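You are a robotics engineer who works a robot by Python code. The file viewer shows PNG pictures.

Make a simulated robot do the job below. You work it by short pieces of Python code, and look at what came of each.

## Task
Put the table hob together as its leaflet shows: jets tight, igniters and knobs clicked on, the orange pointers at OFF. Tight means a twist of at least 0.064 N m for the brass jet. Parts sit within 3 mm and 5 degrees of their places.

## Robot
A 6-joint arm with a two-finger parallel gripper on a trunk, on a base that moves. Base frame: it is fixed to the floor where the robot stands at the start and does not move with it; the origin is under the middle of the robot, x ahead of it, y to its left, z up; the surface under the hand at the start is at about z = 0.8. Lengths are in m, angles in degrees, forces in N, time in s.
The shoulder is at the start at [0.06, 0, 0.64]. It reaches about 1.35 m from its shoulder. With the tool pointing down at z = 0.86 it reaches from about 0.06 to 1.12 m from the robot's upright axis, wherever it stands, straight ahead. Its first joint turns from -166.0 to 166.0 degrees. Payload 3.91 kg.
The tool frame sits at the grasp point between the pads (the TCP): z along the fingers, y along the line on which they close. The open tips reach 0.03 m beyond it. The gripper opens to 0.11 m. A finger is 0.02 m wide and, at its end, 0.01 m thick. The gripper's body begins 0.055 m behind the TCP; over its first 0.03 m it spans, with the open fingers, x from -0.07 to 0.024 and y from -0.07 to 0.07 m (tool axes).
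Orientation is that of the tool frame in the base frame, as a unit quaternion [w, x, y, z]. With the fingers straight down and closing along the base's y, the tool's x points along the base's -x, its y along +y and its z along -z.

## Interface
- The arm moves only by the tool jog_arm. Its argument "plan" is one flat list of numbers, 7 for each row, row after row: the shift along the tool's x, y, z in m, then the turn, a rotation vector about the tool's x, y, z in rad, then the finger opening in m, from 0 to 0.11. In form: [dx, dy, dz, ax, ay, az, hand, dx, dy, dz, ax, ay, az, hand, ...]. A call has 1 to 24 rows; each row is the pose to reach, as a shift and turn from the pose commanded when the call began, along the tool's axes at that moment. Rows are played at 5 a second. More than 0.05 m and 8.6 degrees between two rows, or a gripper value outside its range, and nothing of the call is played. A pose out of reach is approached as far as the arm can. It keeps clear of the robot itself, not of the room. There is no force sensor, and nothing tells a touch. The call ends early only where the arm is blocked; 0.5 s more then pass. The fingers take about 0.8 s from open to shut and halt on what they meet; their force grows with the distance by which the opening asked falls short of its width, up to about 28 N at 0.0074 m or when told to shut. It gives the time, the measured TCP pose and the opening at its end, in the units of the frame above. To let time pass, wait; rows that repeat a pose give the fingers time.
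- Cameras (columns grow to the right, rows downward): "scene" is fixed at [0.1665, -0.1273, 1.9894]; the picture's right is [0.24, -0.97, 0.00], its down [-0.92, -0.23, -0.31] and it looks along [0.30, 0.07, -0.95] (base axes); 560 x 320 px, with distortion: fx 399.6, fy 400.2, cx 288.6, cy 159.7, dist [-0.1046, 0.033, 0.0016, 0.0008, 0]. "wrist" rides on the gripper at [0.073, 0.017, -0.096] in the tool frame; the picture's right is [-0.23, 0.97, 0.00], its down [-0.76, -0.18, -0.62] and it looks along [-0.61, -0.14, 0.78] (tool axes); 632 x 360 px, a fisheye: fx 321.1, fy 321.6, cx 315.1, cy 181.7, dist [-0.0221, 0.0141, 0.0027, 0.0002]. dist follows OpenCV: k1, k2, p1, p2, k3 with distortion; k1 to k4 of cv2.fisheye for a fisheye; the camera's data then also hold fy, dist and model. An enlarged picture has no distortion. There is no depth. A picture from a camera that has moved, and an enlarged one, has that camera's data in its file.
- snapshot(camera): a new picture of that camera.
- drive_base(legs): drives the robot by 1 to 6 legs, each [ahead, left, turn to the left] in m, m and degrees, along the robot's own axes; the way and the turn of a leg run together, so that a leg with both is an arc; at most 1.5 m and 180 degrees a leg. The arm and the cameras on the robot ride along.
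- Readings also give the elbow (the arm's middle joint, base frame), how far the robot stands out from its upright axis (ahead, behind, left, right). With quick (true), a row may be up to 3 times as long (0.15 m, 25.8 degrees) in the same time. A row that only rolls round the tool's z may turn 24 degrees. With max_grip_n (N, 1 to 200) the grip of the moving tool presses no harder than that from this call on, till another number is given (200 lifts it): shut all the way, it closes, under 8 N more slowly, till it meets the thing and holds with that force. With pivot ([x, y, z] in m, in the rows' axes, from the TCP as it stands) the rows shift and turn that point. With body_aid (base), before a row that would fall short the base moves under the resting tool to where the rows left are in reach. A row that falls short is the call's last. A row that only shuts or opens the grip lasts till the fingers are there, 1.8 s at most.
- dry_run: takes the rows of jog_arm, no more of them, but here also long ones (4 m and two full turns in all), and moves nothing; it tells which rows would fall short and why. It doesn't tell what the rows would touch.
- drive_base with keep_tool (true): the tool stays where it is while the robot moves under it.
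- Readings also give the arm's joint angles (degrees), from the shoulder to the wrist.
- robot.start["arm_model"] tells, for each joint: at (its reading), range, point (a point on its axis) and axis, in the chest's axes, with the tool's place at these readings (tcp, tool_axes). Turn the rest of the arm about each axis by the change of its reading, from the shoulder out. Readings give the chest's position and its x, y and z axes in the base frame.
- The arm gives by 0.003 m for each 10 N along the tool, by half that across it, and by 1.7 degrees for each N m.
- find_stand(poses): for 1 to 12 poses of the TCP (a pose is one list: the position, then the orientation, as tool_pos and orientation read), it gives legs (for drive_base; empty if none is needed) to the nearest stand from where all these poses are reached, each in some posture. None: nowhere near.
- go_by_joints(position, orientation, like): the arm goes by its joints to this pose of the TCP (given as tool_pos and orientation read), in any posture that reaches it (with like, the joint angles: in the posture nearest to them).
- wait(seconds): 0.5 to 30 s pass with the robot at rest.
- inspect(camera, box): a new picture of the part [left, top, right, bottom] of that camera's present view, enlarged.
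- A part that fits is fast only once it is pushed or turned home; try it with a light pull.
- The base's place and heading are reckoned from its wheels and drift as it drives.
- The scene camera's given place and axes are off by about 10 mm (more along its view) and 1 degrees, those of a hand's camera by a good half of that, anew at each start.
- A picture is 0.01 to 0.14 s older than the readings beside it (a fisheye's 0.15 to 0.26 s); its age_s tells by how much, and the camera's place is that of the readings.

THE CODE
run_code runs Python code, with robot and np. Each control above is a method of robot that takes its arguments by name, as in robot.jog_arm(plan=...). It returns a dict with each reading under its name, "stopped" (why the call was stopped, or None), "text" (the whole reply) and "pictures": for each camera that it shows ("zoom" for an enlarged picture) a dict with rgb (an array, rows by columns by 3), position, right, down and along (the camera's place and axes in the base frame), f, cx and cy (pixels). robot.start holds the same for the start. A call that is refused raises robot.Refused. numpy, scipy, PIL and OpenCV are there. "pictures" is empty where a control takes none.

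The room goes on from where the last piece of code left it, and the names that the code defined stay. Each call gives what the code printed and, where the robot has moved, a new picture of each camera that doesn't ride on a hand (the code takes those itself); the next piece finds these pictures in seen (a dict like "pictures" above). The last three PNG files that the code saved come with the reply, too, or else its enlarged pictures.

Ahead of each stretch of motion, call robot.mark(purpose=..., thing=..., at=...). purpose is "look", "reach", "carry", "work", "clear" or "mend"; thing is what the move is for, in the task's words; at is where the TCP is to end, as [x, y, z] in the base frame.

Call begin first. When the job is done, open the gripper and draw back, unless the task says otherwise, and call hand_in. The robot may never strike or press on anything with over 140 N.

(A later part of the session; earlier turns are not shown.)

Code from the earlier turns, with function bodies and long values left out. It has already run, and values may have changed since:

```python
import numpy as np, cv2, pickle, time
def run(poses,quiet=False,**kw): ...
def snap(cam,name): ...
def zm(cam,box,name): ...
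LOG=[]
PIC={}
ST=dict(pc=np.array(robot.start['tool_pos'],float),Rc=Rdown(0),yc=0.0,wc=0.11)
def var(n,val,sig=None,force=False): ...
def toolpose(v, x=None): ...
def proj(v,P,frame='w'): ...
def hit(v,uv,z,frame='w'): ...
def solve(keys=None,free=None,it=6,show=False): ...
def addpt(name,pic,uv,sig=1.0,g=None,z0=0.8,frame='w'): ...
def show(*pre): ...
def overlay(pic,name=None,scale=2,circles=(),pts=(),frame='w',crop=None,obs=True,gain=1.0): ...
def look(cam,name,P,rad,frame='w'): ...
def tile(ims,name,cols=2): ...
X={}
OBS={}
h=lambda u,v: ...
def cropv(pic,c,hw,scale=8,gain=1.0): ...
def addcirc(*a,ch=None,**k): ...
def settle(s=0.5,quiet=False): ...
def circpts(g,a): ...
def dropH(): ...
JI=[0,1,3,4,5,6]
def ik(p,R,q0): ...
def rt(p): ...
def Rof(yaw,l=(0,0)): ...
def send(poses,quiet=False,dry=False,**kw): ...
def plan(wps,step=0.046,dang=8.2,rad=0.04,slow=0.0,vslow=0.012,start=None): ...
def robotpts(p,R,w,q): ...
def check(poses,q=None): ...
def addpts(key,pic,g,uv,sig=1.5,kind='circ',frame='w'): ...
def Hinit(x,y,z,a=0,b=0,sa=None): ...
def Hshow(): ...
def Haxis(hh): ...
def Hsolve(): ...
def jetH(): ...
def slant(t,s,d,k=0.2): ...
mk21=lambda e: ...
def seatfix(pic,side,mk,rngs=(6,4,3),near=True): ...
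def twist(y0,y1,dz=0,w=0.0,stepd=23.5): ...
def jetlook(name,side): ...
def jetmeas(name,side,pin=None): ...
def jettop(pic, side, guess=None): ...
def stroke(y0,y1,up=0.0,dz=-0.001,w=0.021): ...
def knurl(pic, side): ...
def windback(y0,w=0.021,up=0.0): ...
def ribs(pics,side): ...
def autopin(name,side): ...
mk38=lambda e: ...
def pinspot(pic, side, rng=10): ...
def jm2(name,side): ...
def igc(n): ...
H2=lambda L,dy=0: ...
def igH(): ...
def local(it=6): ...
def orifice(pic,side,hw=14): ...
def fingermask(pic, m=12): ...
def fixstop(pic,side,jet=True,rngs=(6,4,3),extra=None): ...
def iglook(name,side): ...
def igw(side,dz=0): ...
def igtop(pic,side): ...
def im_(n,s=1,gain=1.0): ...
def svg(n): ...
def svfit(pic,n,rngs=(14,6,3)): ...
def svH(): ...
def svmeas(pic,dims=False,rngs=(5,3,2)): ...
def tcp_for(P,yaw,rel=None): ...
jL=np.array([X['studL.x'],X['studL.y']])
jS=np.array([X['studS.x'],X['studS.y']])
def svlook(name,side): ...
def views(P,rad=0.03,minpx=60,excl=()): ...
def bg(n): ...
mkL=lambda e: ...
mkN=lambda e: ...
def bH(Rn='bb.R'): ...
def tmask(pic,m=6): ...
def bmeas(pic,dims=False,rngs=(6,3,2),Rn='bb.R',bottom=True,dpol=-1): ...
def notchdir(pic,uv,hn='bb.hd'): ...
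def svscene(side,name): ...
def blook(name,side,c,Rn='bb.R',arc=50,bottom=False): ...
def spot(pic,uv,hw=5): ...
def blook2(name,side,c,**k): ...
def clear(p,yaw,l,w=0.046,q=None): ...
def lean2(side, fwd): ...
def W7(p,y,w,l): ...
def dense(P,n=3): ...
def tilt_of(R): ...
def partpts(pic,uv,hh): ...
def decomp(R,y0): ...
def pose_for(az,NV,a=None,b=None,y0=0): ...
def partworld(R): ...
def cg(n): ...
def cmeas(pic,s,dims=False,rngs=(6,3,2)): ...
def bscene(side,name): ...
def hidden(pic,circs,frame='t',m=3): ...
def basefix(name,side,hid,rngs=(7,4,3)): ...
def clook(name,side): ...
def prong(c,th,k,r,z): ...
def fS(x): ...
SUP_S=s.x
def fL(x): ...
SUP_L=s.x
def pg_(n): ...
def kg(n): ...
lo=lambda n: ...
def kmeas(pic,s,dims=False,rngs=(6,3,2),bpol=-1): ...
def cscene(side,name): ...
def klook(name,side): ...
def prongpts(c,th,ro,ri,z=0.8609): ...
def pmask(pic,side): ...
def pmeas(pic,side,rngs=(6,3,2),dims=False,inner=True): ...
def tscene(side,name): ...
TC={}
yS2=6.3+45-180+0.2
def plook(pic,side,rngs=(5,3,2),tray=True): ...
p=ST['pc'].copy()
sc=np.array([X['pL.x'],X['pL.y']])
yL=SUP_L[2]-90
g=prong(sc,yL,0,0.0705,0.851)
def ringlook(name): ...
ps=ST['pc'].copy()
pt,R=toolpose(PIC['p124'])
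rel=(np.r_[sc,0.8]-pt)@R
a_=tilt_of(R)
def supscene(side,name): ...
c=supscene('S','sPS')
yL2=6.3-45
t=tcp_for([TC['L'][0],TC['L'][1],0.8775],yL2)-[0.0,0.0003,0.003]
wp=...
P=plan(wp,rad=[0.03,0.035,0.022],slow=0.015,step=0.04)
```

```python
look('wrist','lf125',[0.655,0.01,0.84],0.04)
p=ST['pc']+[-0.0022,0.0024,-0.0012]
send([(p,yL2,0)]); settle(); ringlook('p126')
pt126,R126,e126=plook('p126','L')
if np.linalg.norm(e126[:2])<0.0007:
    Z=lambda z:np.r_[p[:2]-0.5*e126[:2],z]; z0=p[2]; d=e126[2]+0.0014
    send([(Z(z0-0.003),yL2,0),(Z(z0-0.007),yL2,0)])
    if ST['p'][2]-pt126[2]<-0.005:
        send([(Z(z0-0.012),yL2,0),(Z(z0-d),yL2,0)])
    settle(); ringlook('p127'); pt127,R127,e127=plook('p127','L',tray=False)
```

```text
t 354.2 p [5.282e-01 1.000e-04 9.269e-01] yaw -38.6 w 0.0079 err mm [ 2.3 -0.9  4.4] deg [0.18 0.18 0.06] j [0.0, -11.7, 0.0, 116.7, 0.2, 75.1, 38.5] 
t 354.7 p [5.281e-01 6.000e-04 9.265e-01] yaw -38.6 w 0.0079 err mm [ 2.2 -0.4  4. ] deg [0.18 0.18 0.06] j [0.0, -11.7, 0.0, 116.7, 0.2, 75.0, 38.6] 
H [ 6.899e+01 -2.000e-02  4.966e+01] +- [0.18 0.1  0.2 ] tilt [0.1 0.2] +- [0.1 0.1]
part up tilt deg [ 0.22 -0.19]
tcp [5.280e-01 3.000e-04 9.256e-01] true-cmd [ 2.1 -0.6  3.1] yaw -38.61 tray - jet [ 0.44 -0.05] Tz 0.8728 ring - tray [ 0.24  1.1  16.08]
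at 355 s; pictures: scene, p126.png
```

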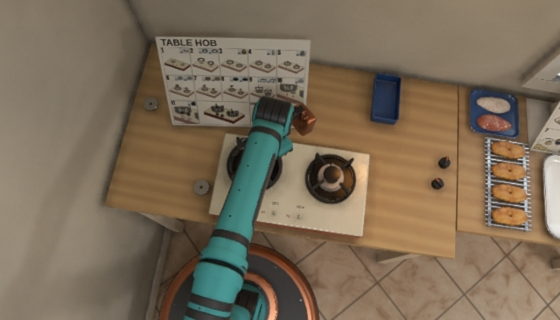

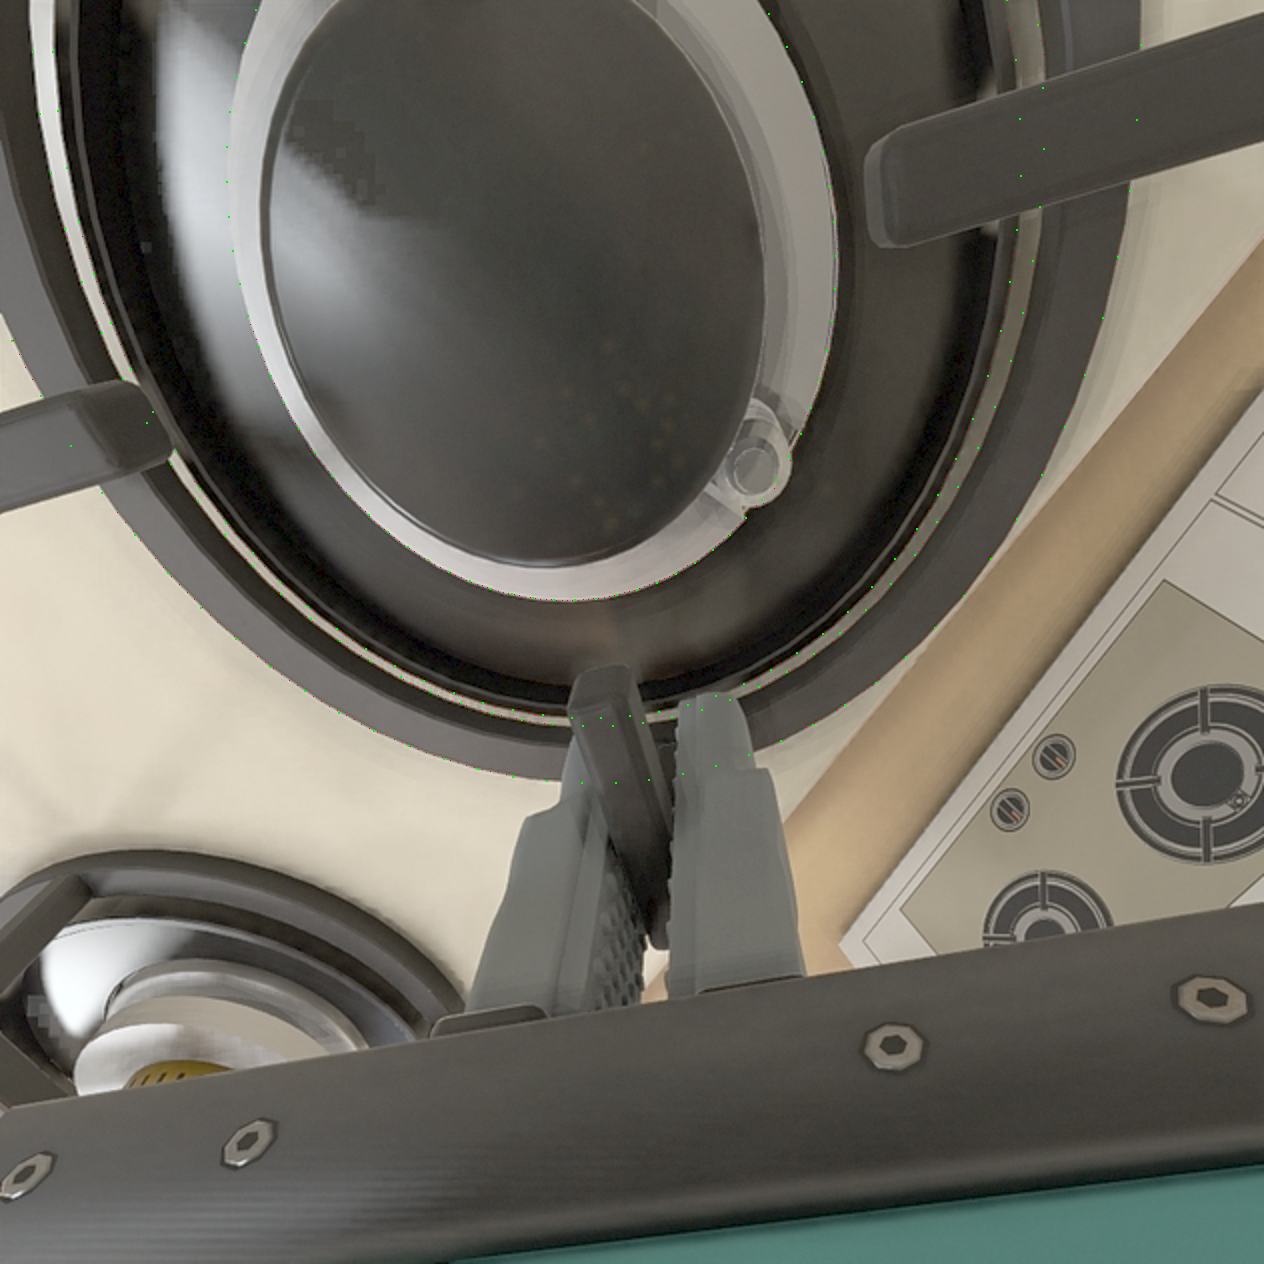

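```python
p=ST['pc']+[-0.0003,-0.0007,-0.0012]
send([(p,yL2,0)]); settle(); ringlook('p127')
pt127,R127,e127=plook('p127','L')
if np.linalg.norm(e127[:2])<0.0008:
    Z=lambda z:np.r_[p[:2]-0.5*e127[:2],z]; z0=p[2]; d=e127[2]+0.0014
    send([(Z(z0-0.003),yL2,0),(Z(z0-0.007),yL2,0)])
    if ST['p'][2]-pt127[2]<-0.005:
        send([(Z(z0-0.012),yL2,0),(Z(z0-d),yL2,0)])
    settle(); ringlook('p128'); pt128,R128,e128=plook('p128','L',tray=False)
```

```text
t 355.3 p [5.260e-01 1.000e-04 9.237e-01] yaw -38.6 w 0.0079 err mm [ 0.4 -0.2  2.4] deg [0.18 0.18 0.06] j [-0.1, -11.8, 0.0, 116.9, 0.2, 74.9, 38.6] 
t 355.8 p [5.260e-01 1.000e-04 9.235e-01] yaw -38.6 w 0.0079 err mm [ 0.4 -0.2  2.2] deg [0.18 0.18 0.06] j [-0.1, -11.8, 0.0, 116.9, 0.2, 74.9, 38.6] 
H [ 6.885e+01 -5.000e-02  4.973e+01] +- [0.19 0.1  0.21] tilt [0.1 0.2] +- [0.1 0.1]
part up tilt deg [ 0.22 -0.18]
tcp [5.271e-01 6.000e-04 9.240e-01] true-cmd [1.5 0.3 2.7] yaw -38.56 tray - jet [0.35 0.15] Tz 0.8727 ring - tray [-0.56  0.99 14.39]
at 356 s; pictures: scene, p127.png
```

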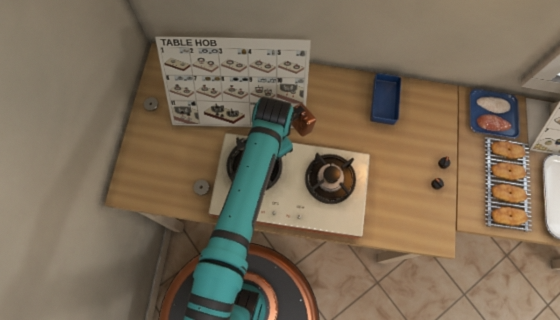

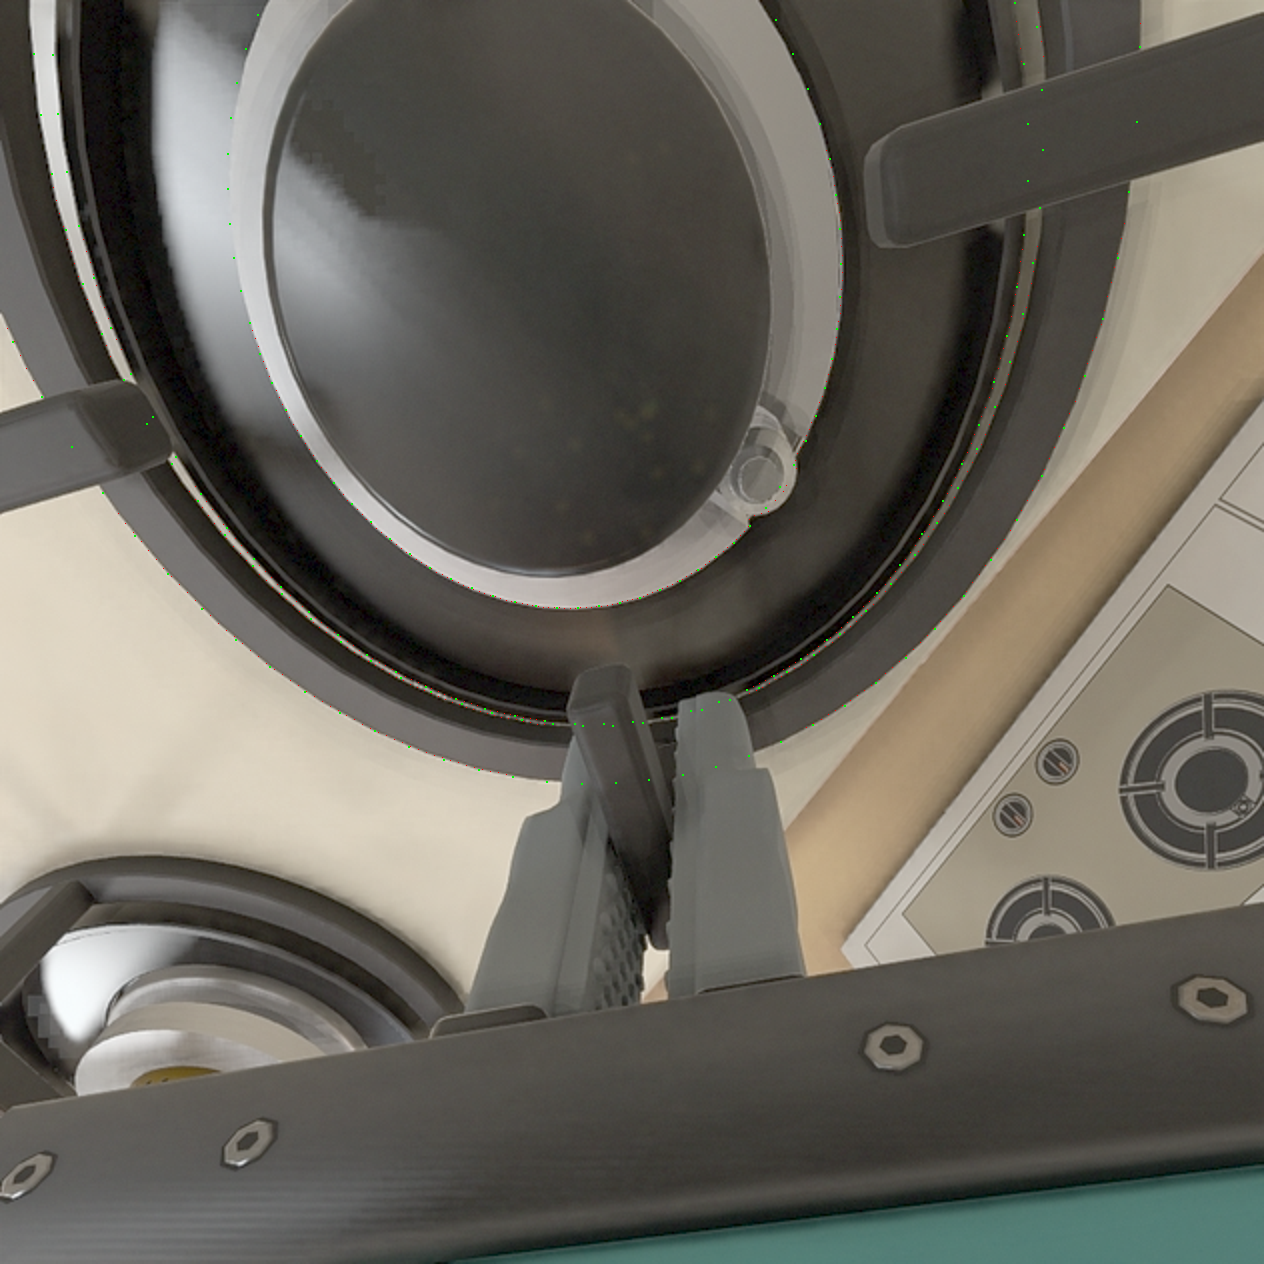

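```python
p=ST['pc']+[0.0003,-0.0012,0]
send([(p,yL2,0)]); settle(); ringlook('p128')
pt128,R128,e128=plook('p128','L')
if np.linalg.norm(e128[:2])<0.0008:
    Z=lambda z:np.r_[p[:2],z]; z0=p[2]; d=e128[2]+0.0016
    send([(Z(z0-0.003),yL2,0),(Z(z0-0.007),yL2,0)])
    if ST['p'][2]-pt128[2]<-0.005:
        send([(Z(z0-0.012),yL2,0),(Z(z0-d),yL2,0)])
    settle(); ringlook('p129'); pt129,R129,e129=plook('p129','L',tray=False)
```

```text
t 356.4 p [5.271e-01 8.000e-04 9.246e-01] yaw -38.6 w 0.0079 err mm [1.2 1.7 3.3] deg [0.22 0.29 0.06] j [0.1, -11.7, 0.0, 116.9, 0.2, 74.9, 38.5] 
t 356.9 p [5.272e-01 7.000e-04 9.242e-01] yaw -38.6 w 0.0079 err mm [1.3 1.6 2.9] deg [0.18 0.18 0.06] j [0.1, -11.7, 0.0, 116.9, 0.2, 74.8, 38.5] 
H [ 6.897e+01 -2.000e-02  4.967e+01] +- [0.18 0.1  0.21] tilt [0.1 0.2] +- [0.1 0.1]
part up tilt deg [ 0.28 -0.18]
tcp [ 5.275e-01 -6.000e-04  9.241e-01] true-cmd [1.6 0.4 2.7] yaw -38.55 tray - jet [0.46 0.15] Tz 0.8732 ring - tray [-0.35 -0.07 14.57]
t 357.8 p [ 5.277e-01 -8.000e-04  9.183e-01] yaw -38.6 w 0.0079 err mm [1.8 0.1 4. ] deg [0.18 0.18 0.06] j [0.1, -11.7, 0.0, 117.6, 0.2, 74.2, 38.5] 
t 358.5 p [ 5.257e-01 -7.000e-04  9.090e-01] yaw -38.6 w 0.0079 err mm [-0.2  0.2  3.8] deg [0.18 0.18 0.06] j [0.2, -11.6, 0.0, 118.4, 0.2, 73.2, 38.4] 
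t 359.0 p [ 5.257e-01 -7.000e-04  9.090e-01] yaw -38.6 w 0.0079 err mm [-0.2  0.2  3.8] deg [0.18 0.18 0.06] j [0.2, -11.6, 0.0, 118.4, 0.2, 73.2, 38.4] 
H [ 6.908e+01 -3.000e-02  4.985e+01] +- [0.27 0.12 0.3 ] tilt [0.1 0.2] +- [0.1 0.1]
part up tilt deg [ 0.18 -0.21]
tcp [ 0.5261 -0.0011  0.9097] true-cmd [ 0.2 -0.2  4.5] yaw -38.73 tray - jet [0.46 0.15] Tz 0.8732 ring - tray [-1.63 -0.39 -0.09]
at 359 s; pictures: scene, p128.png, p129.png
```

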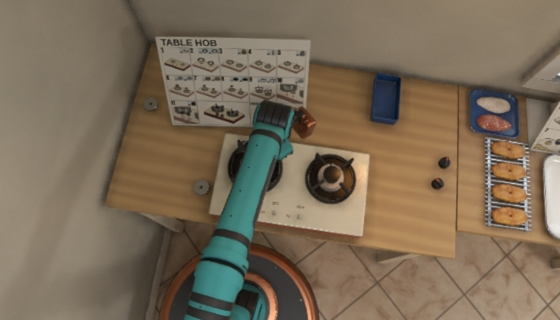

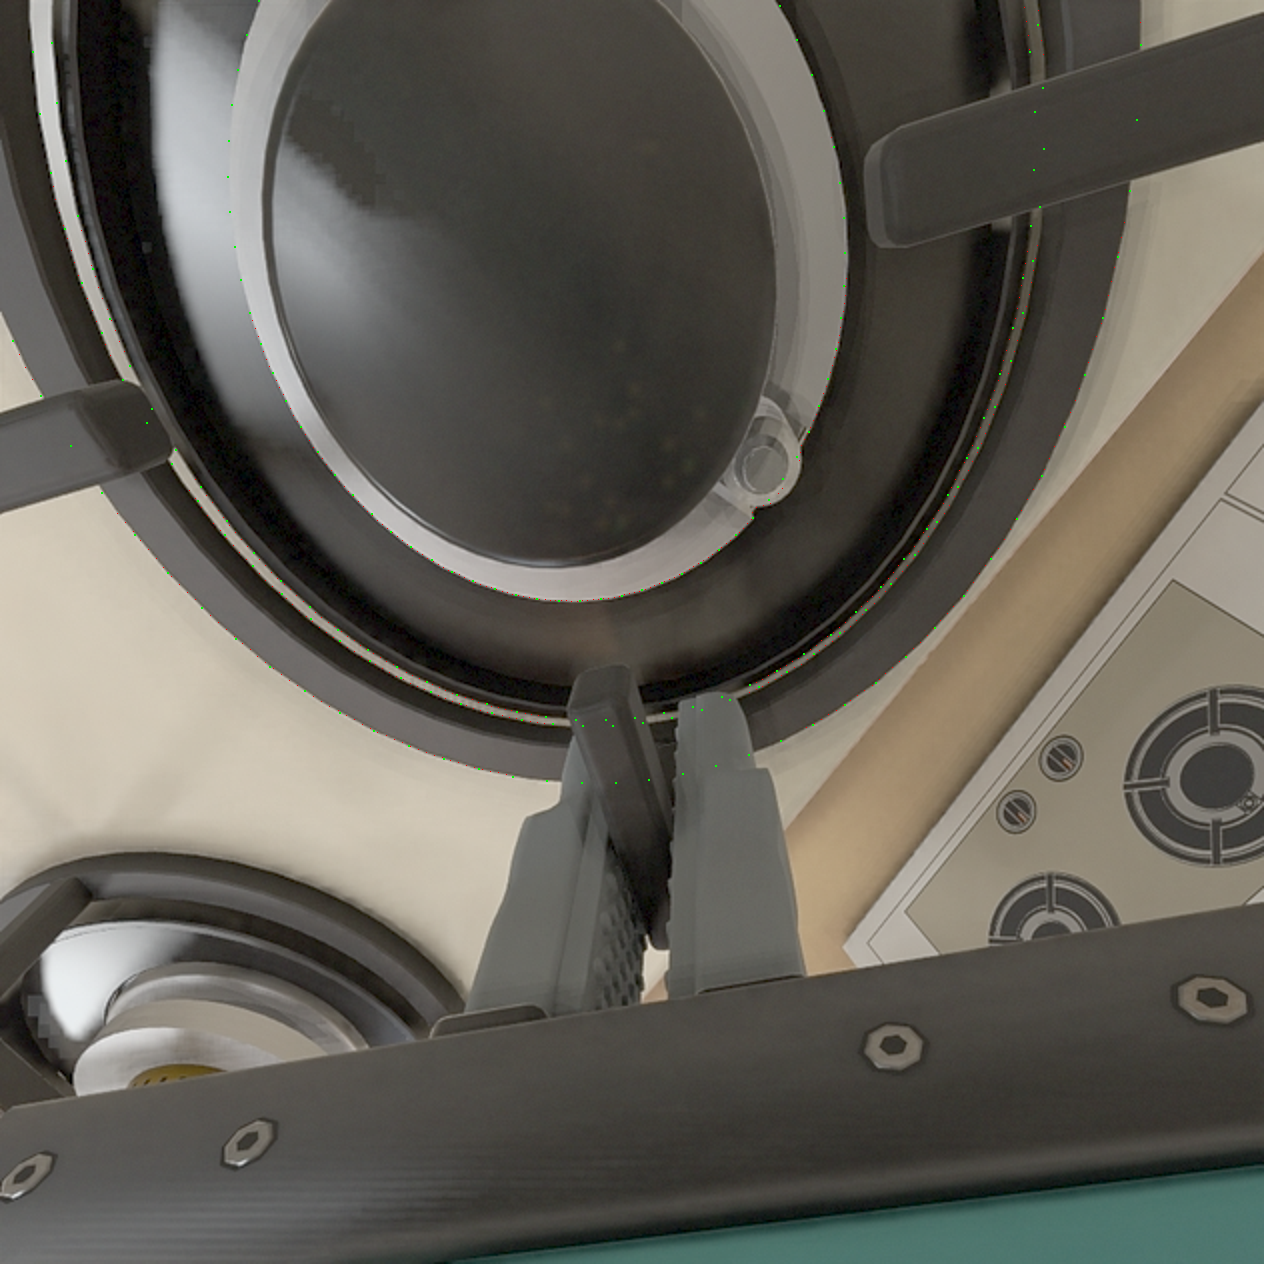

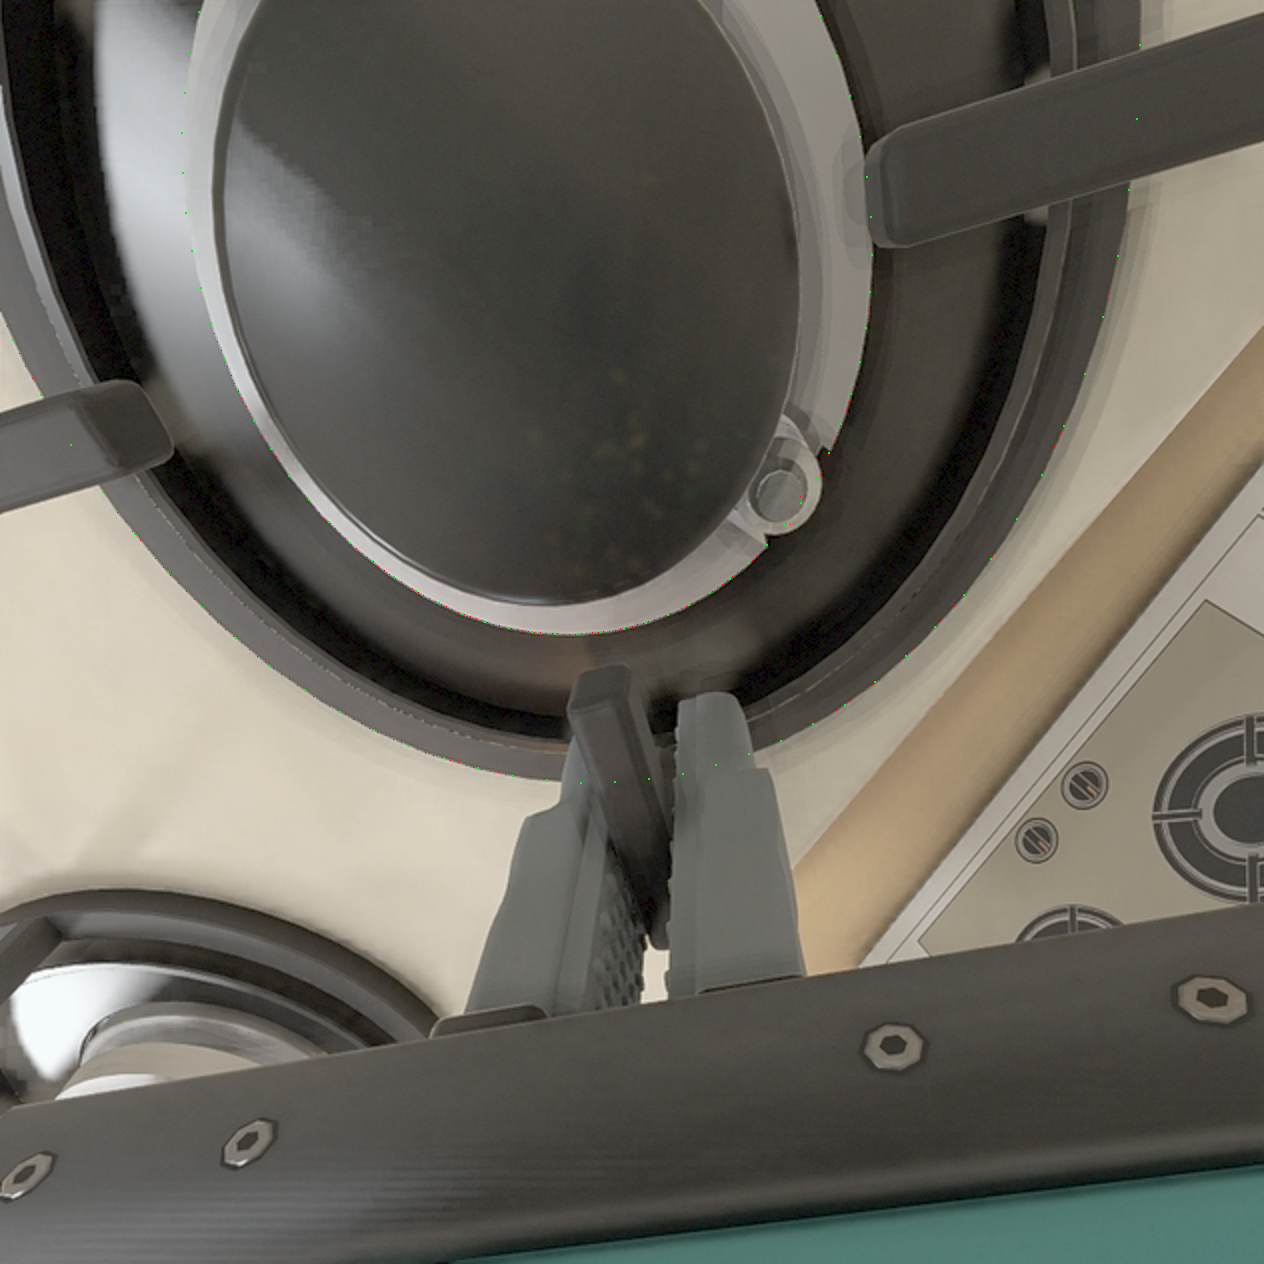

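```python
zm('scene',[187,173,217,203],'sD2'); zm('scene',[136,89,166,119],'sD1')
d2=hit(PIC['p124'],h(222,915),0.807)[0]; print(d2, hit(PIC['sD2'],(280,159),0.807)[0])
for n,v_ in (('d2.x',d2[0]),('d2.y',d2[1]),('d1.x',0.6066),('d1.y',0.4389),('d.z',0.807),('d.R',0.021),('d.ri',0.005)): var(n,v_,force=True)
def dg(n): return [[n+'.x',n+'.y','d.z','d.R'],[n+'.x',n+'.y','d.z','d.ri'],[n+'.x',n+'.y',0.8,'d.R']]
for rng in (10,6,3,2):
    ks=[]
    for n,pic in (('d2','p124'),('d2','d124'),('d2','sD2'),('d1','sD1')):
        ks+=[addcirc(n+'o',pic,dg(n)[0],rng,pol=1,ch=(1,0,-1),thr=2)]
    solve(keys=ks,free=lambda n:n[:3] in('d1.','d2.') or n in('d.z','d.R'))
show('d1.','d2.','d.')
tile([overlay('d124',scale=1,circles=dg('d2')[1:],gain=1.4),overlay('p124',scale=4,crop=(150,1500,782,2132),circles=dg('d2')[1:],gain=1.4),overlay('sD2',scale=2,crop=(244,0,876,632),circles=dg('d2')[1:],gain=1.4),overlay('sD1',scale=2,crop=(244,0,876,632),circles=dg('d1')[1:],gain=1.4)],'t1.png')
print(hit(PIC['sSP1'],[(277,151),(277,168)],0.88),hit(PIC['sSP2'],[(286,162)],0.88))
print(views([0.36,-0.03,0.87],minpx=30)); print(views([0.365,-0.11,0.87],minpx=30))
```

```text
[0.38493048 0.1911738  0.807     ] [0.38385391 0.1879815  0.807     ]
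d1. x=0.6061(0.1) y=0.4388(0.1)
d2. x=0.3855(0.0) y=0.1910(0.1)
d. z=0.8075(0.1) R=0.0228(0.0) ri=0.0050(0.0)
[[ 0.35629288 -0.04479159  0.88      ]
 [ 0.35283111 -0.04573199  0.88      ]] [[ 0.36419799 -0.11643273  0.88      ]]
[('full7', 35, [36.0, 14.0]), ('full8', 35, [35.0, 15.0]), ('w7d', 78, [233.0, 411.0]), ('full10', 35, [6.0, 23.0]), ('full40', 33, [479.0, 206.0]), ('full42', 34, [484.0, 218.0]), ('full43', 34, [485.0, 218.0]), ('full45', 37, [395.0, 272.0]), ('full48', 37, [396.0, 273.0]), ('full54', 37, [396.0, 275.0]), ('full56', 35, [464.0, 236.0]), ('full58', 33, [537.0, 146.0]), ('full60', 38, [366.0, 283.0]), ('full62', 37, [400.0, 273.0]), ('full77', 31, [317.0, 309.0]), ('full79', 31, [318.0, 315.0]), ('full81', 32, [318.0, 321.0]), ('full83', 32, [222.0, 309.0]), ('full86', 32, [223.0, 313.0]), ('full93', 31, [182.0, 299.0]), ('full95', 32, [221.0, 312.0]), ('full257', 36, [107.0, 101.0]), ('full259', 36, [101.0, 106.0]), ('full293', 38, [49.0, 4.0]), ('full295', 38, [48.0, 6.0]), ('full297', 38, [49.0, 3.0]), ('full300', 39, [33.0, 10.0])]
[('w7d', 69, [105.0, 483.0]), ('full52', 31, [6.0, 56.0]), ('full60', 30, [456.0, 287.0]), ('full77', 35, [379.0, 269.0]), ('full79', 35, [380.0, 277.0]), ('full81', 36, [381.0, 283.0]), ('full83', 37, [299.0, 292.0]), ('full86', 38, [300.0, 296.0]), ('full91', 40, [49.0, 46.0]), ('full93', 38, [263.0, 292.0]), ('full95', 38, [298.0, 296.0]), ('full185', 30, [38.0, 64.0]), ('full250', 35, [28.0, 1.0]), ('full266', 32, [135.0, 180.0]), ('full268', 33, [136.0, 180.0]), ('full270', 33, [133.0, 187.0]), ('full279', 33, [88.0, 117.0]), ('full281', 34, [85.0, 119.0]), ('full284', 34, [72.0, 130.0])]
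at 359 s; pictures: t1.png
```

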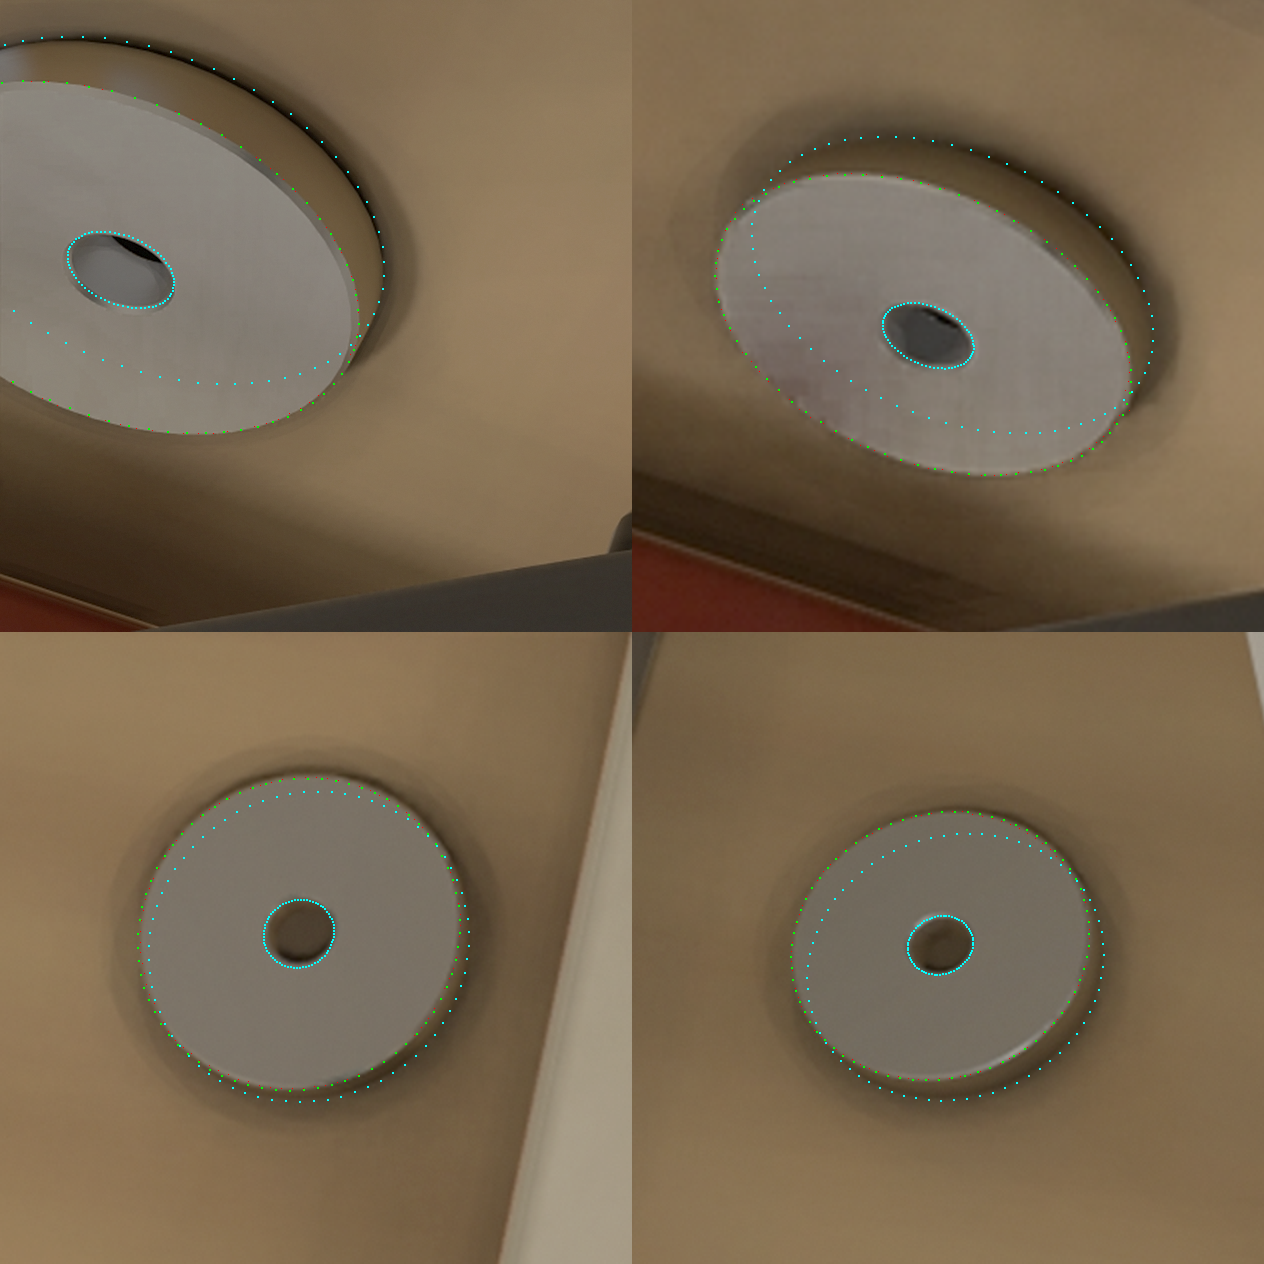

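```python
sp1=np.array([0.3563,-0.0448,0.88]); sp2=np.array([0.3642,-0.1164,0.88])
ims=[]
for pic,P_,hw,sc_ in (('w7d',sp1,40,8),('w7d',sp2,40,8),('sSP1',sp1,40,8),('sSP2',sp2,40,8)):
    u=proj(PIC[pic],P_)[0]; print(pic,u); ims.append(cropv(pic,u,hw,sc_,1.3))
tile(ims,'t1.png')
ims=[]
for pic,P_ in (('full257',sp1),('full259',sp1),('full281',sp2),('full268',sp2)):
    u=proj(PIC[pic],P_)[0]; print(pic,u); ims.append(cropv(pic,u,20,16,1.3))
tile(ims,'t2.png')
```

```text
w7d [159.67937255 409.59039422]
w7d [ 56.39267475 488.49423974]
sSP1 [277.04761508 150.97756525]
sSP2 [285.85094526 161.95110119]
full257 [ 91.76624106 122.00952029]
full259 [ 85.74599119 128.14983027]
full281 [ 84.07871306 131.93569288]
full268 [137.51544823 193.21017861]
at 359 s; pictures: t1.png, t2.png
```

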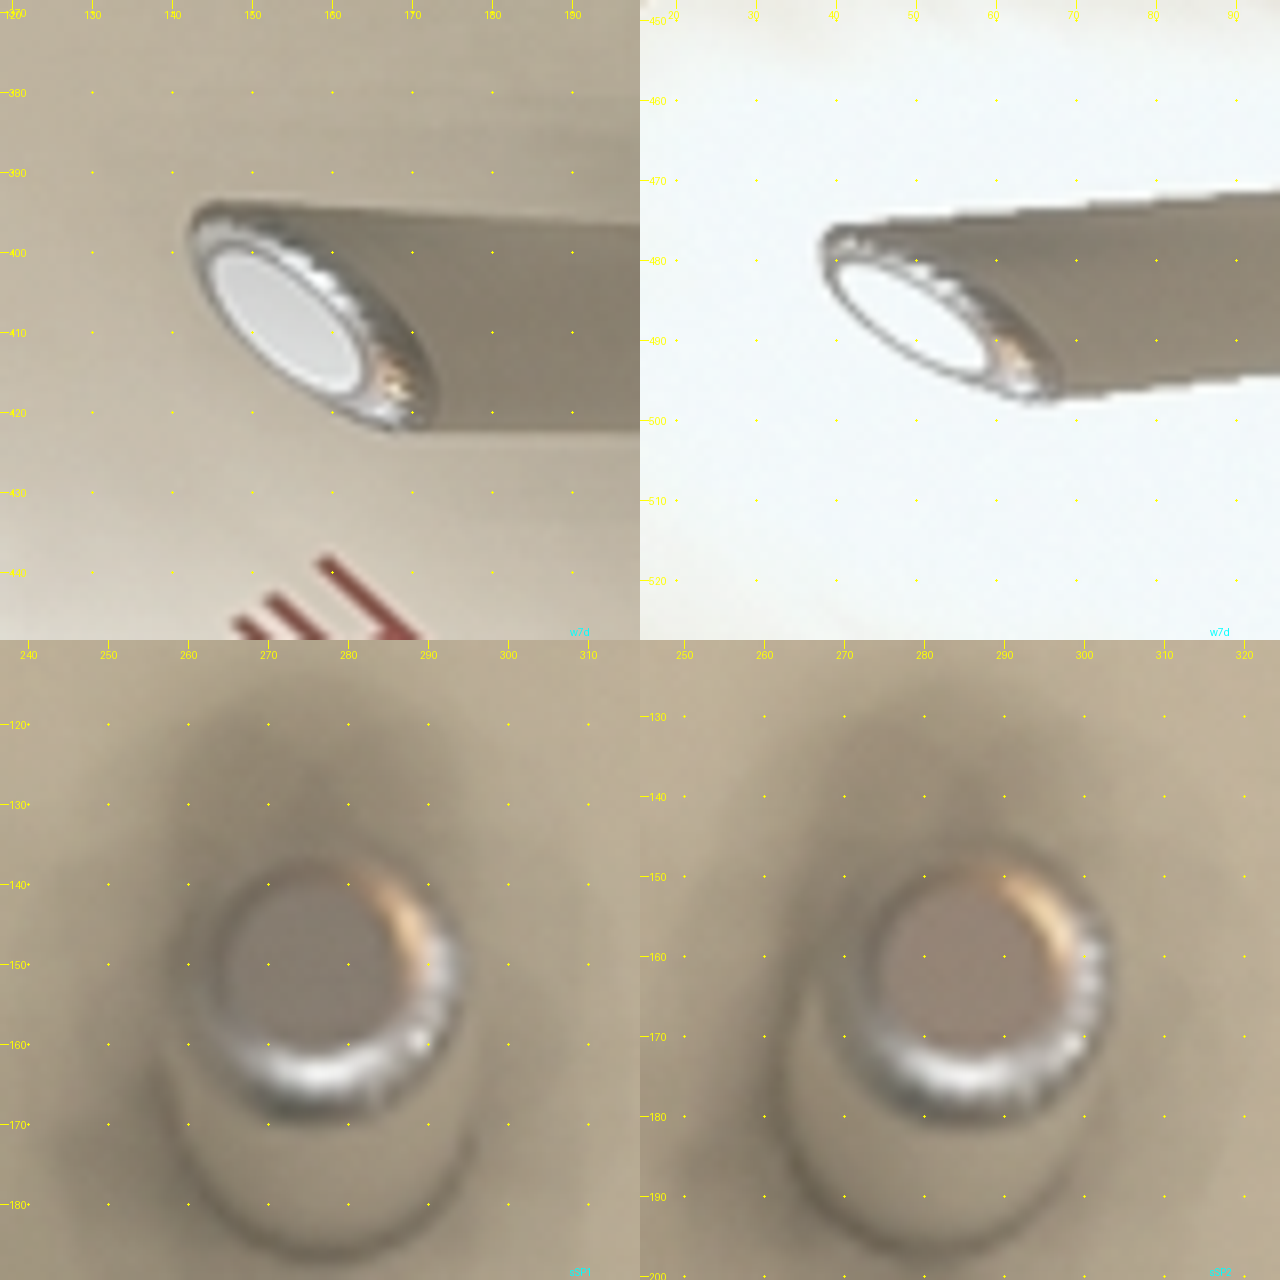

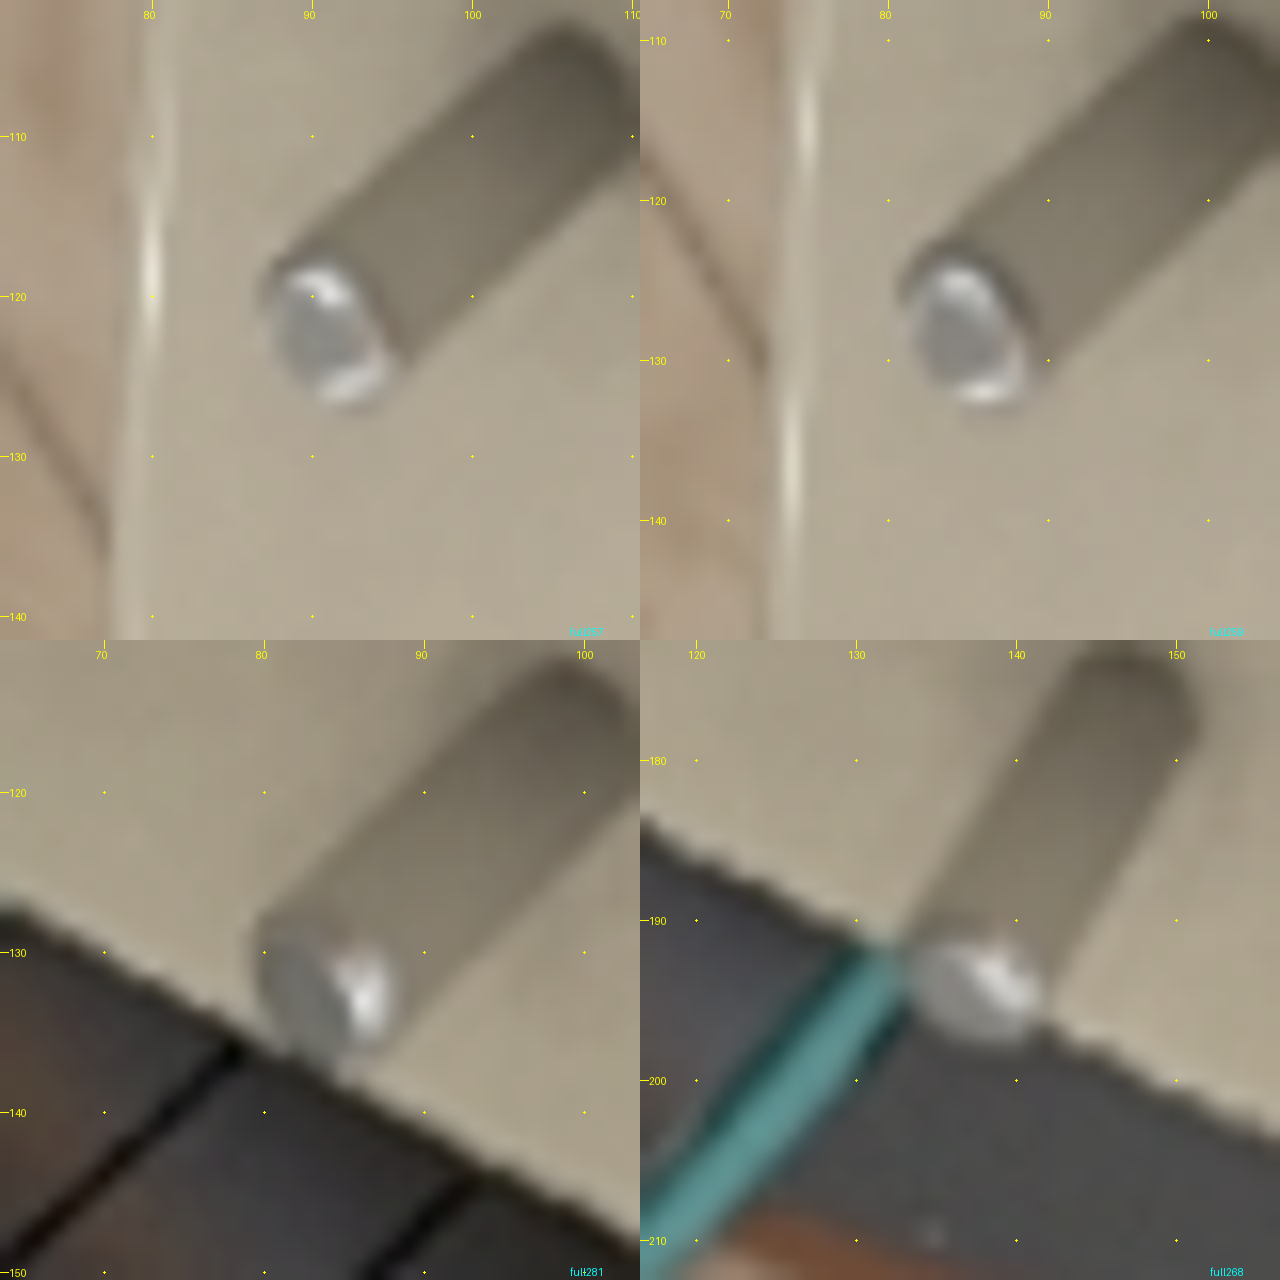

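```python
for n,v_ in (('sp1.x',0.3563),('sp1.y',-0.0448),('sp2.x',0.3642),('sp2.y',-0.1164),('sp.z',0.881)): var(n,v_,force=True)
g1_=['sp1.x','sp1.y','sp.z']; g2_=['sp2.x','sp2.y','sp.z']
addpt('sp1','w7d',(154.3,408.8),1.5,g=g1_); addpt('sp2','w7d',(49.6,487.2),1.5,g=g2_); addpt('sp1','sSP1',(275.8,149.6),1.0,g=g1_); addpt('sp2','sSP2',(285.5,161.0),1.0,g=g2_)
addpt('sp1','full257',(90.7,122.5),0.4,g=g1_); addpt('sp1','full259',(84.8,128.6),0.4,g=g1_); addpt('sp2','full281',(82.7,133.2),0.4,g=g2_); addpt('sp2','full268',(136.8,194.6),0.4,g=g2_)
solve(keys=[k for k in OBS if k[:4] in('sp1@','sp2@')],free=lambda n:n[:3] in('sp1','sp2','sp.'),show=True); show('sp1','sp2','sp.')
SP={1:np.array([X['sp1.x'],X['sp1.y']]),2:np.array([X['sp2.x'],X['sp2.y']])}
d=SP[1]-SP[2]; print('line',np.degrees(np.arctan2(d[1],d[0]))-90, 'burner line',np.degrees(np.arctan2(*(jL-jS)[[1,0]]))-90)
for k,(pic,uv) in {1:('sSP1',(300,32)),2:('sSP2',(300.5,42))}.items():
    o=hit(PIC[pic],uv,0.8597)[0][:2]-SP[k]; print(k,'OFF',np.linalg.norm(o).round(4),np.degrees(np.arctan2(o[1],o[0])).round(1))
tile([overlay('sSP1',circles=[[*SP[1],0.8597,0.004],[*SP[1],X['sp.z'],0.0025]]),overlay('w7d',scale=1,circles=[[*SP[k],z_,0.004] for k in (1,2) for z_ in (0.8597,X['sp.z']-0.0015)])],'t1.png',cols=1)
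```

```text
sp1@w7d 0.4 | sp2@w7d 1.0 | sp1@sSP1 0.4 | sp2@sSP2 0.6 | sp1@full257 0.3 | sp1@full259 0.6 | sp2@full281 0.3 | sp2@full268 0.5
sp1 .x=0.3563(0.1) .y=-0.0445(0.2)
sp2 .x=0.3640(0.2) .y=-0.1163(0.1)
sp. z=0.8814(0.2)
line 6.176121955060296 burner line 6.093128678802557
1 OFF 0.0297 5.5
2 OFF 0.0297 5.8
at 359 s; pictures: t1.png
```

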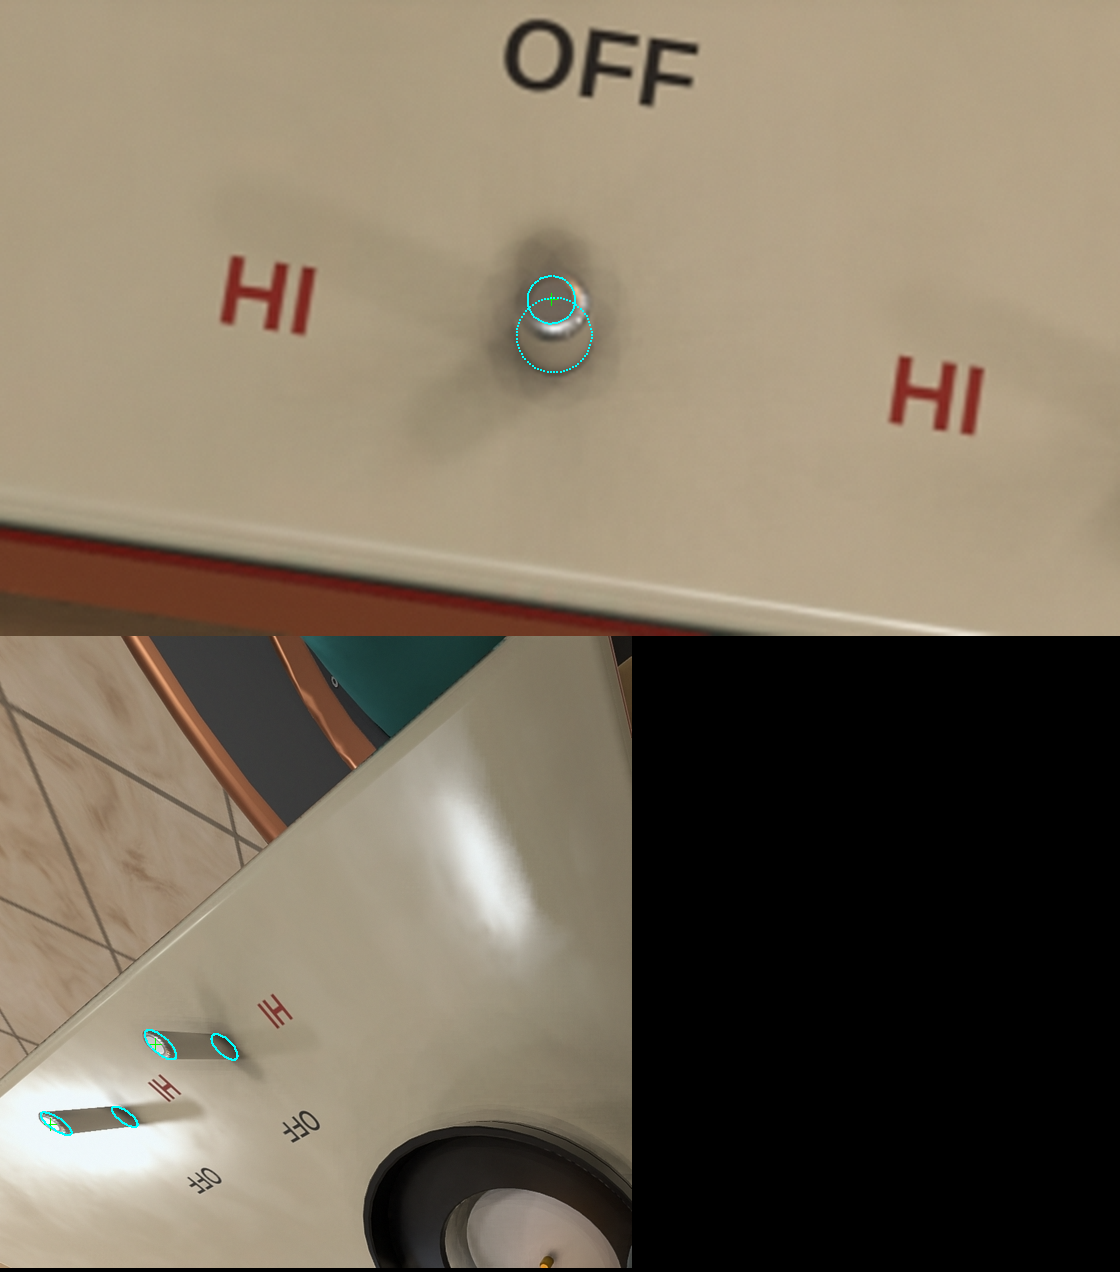

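```python
HOBZ=0.8597
def supportpts(c,ro,ri):
    out=[circpts([c[0],c[1],HOBZ+0.007,ro],np.linspace(0,6.28,80))]
    for k in range(4):
        out+=[np.array([prong(c,51.2,k,r,0.921) for r in np.linspace(ri,ro,12)]),np.array([prong(c,51.2,k,ro,z) for z in np.linspace(0.86,0.921,14)])]
    return np.concatenate(out)
ua=np.array([np.cos(np.radians(6.15)),np.sin(np.radians(6.15))]); FL=np.array([0.311,0.134]); BL=np.array([0.555,0.160]); BRc=np.array([0.601,-0.272]); FR=FL+BRc-BL
hobedge=np.concatenate([np.c_[np.linspace(a,b,120),np.full(120,HOBZ)] for a,b in ((FL,BL),(BL,BRc),(BRc,FR),(FR,FL))])
OBST={'supL':supportpts(jL+[-0.001,0],0.080,0.037),'supS':supportpts(jS+[-0.001,0],0.074,0.032),'hob':hobedge}
from scipy.spatial import cKDTree
def check2(P,skip=()):
    q=np.array(ST['j'])[JI]; b={}
    for i,s in enumerate(dense(P,3)):
        R=Rof(s[1],s[3]); q=ik(np.array(s[0]),R,q)
        for k,Q in robotpts(np.array(s[0]),R,max(s[2],0.0),q).items():
            T=cKDTree(Q)
            for nm,O in OBST.items():
                if nm in skip: continue
                d=T.query(O)[0].min()
                if nm not in b or d<b[nm][0]: b[nm]=(round(float(d),4),k,round(i/3,1))
    print(b)
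p=ST['pc'].copy(); dp=np.array([X['d2.x'],X['d2.y']]); yD=64
wp=[(p[0],p[1],0.985,yL2,0.03),(dp[0]+0.004,dp[1]-0.006,0.965,yD-8,0.058),(dp[0]+0.0015,dp[1]-0.0003,0.875,yD,0.058),(dp[0]+0.0015,dp[1]-0.0005,0.8305,yD,0.058)]
P=plan(wp,rad=[0.018,0.035,0.01],slow=0.02,start=list(p)+[yL2,0.026,0,0]); print([(q[0].round(3).tolist(),round(q[1])) for q in P]); check(P); check2(P[2:])
```

```text
[([0.526, -0.001, 0.925], -39), ([0.526, -0.001, 0.969], -39), ([0.515, 0.014, 0.983], -31), ([0.503, 0.03, 0.982], -23), ([0.491, 0.046, 0.98], -15), ([0.48, 0.062, 0.978], -7), ([0.468, 0.078, 0.976], 2), ([0.456, 0.094, 0.975], 10), ([0.444, 0.11, 0.973], 18), ([0.432, 0.126, 0.971], 26), ([0.421, 0.143, 0.97], 34), ([0.409, 0.159, 0.968], 43), ([0.398, 0.174, 0.961], 51), ([0.389, 0.187, 0.934], 59), ([0.387, 0.19, 0.889], 63), ([0.387, 0.191, 0.855], 64), ([0.387, 0.191, 0.842], 64), ([0.387, 0.191, 0.83], 64)]
18 rows {'wall': (0.1822, 'copper', 15), 'back': (0.265, 'copper', 0), 'leaf': (0.0945, 'copper', 0)} j7 -34..39 end [-30.3 -18.  132.3  -0.   65.7 -33.7]
{'supL': (0.0255, 'fing', 5.7), 'supS': (0.115, 'fing', 0.0), 'hob': (0.0136, 'fing', 12.7)}
at 359 s; pictures: none, as the robot has not moved
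```

```python
robot.mark(purpose='clear',thing='large pan support',at=[float(p[0]),float(p[1]),0.98])
send([(p,yL2,0.026)],max_grip_n=14)
robot.mark(purpose='reach',thing='dial plate',at=[float(dp[0]),float(dp[1]),0.832])
run(P); settle()
look('wrist','d130',[dp[0],dp[1],0.805],0.034)
for n,v_,s_ in (('dd.h',-0.0075,0.0007),('dd.h2',-0.0069,0.0007),('dd.R',0.023,0.0002),('dd.R2',0.0224,0.0003),('dd.ri',0.0046,0.0004),('dd.ri2',0.0052,0.0004)): var(n,v_,s_,force=True)
overlay('d130','t1.png',scale=2,gain=1.4,circles=dg('d2'))
```

```text
t 359.5 p [ 0.525  -0.001   0.9074] yaw -38.6 w 0.0261 err mm [-0.9 -0.1  2.2] deg [0.18 0.18 0.06] j [0.1, -11.6, 0.0, 118.5, 0.1, 73.1, 38.6] 
t 363.7 p [0.3882 0.1911 0.8358] yaw 64.0 w 0.058 err mm [1.2 0.6 5.3] deg [0.13 0.22 0.01] j [-30.3, -18.2, 0.0, 131.8, 0.3, 66.5, -33.9] 
t 364.2 p [0.3881 0.1911 0.8357] yaw 64.0 w 0.058 err mm [1.1 0.6 5.2] deg [0.13 0.22 0.01] j [-30.3, -18.2, 0.0, 131.9, 0.3, 66.5, -33.9]
at 364 s; pictures: scene, t1.png
```

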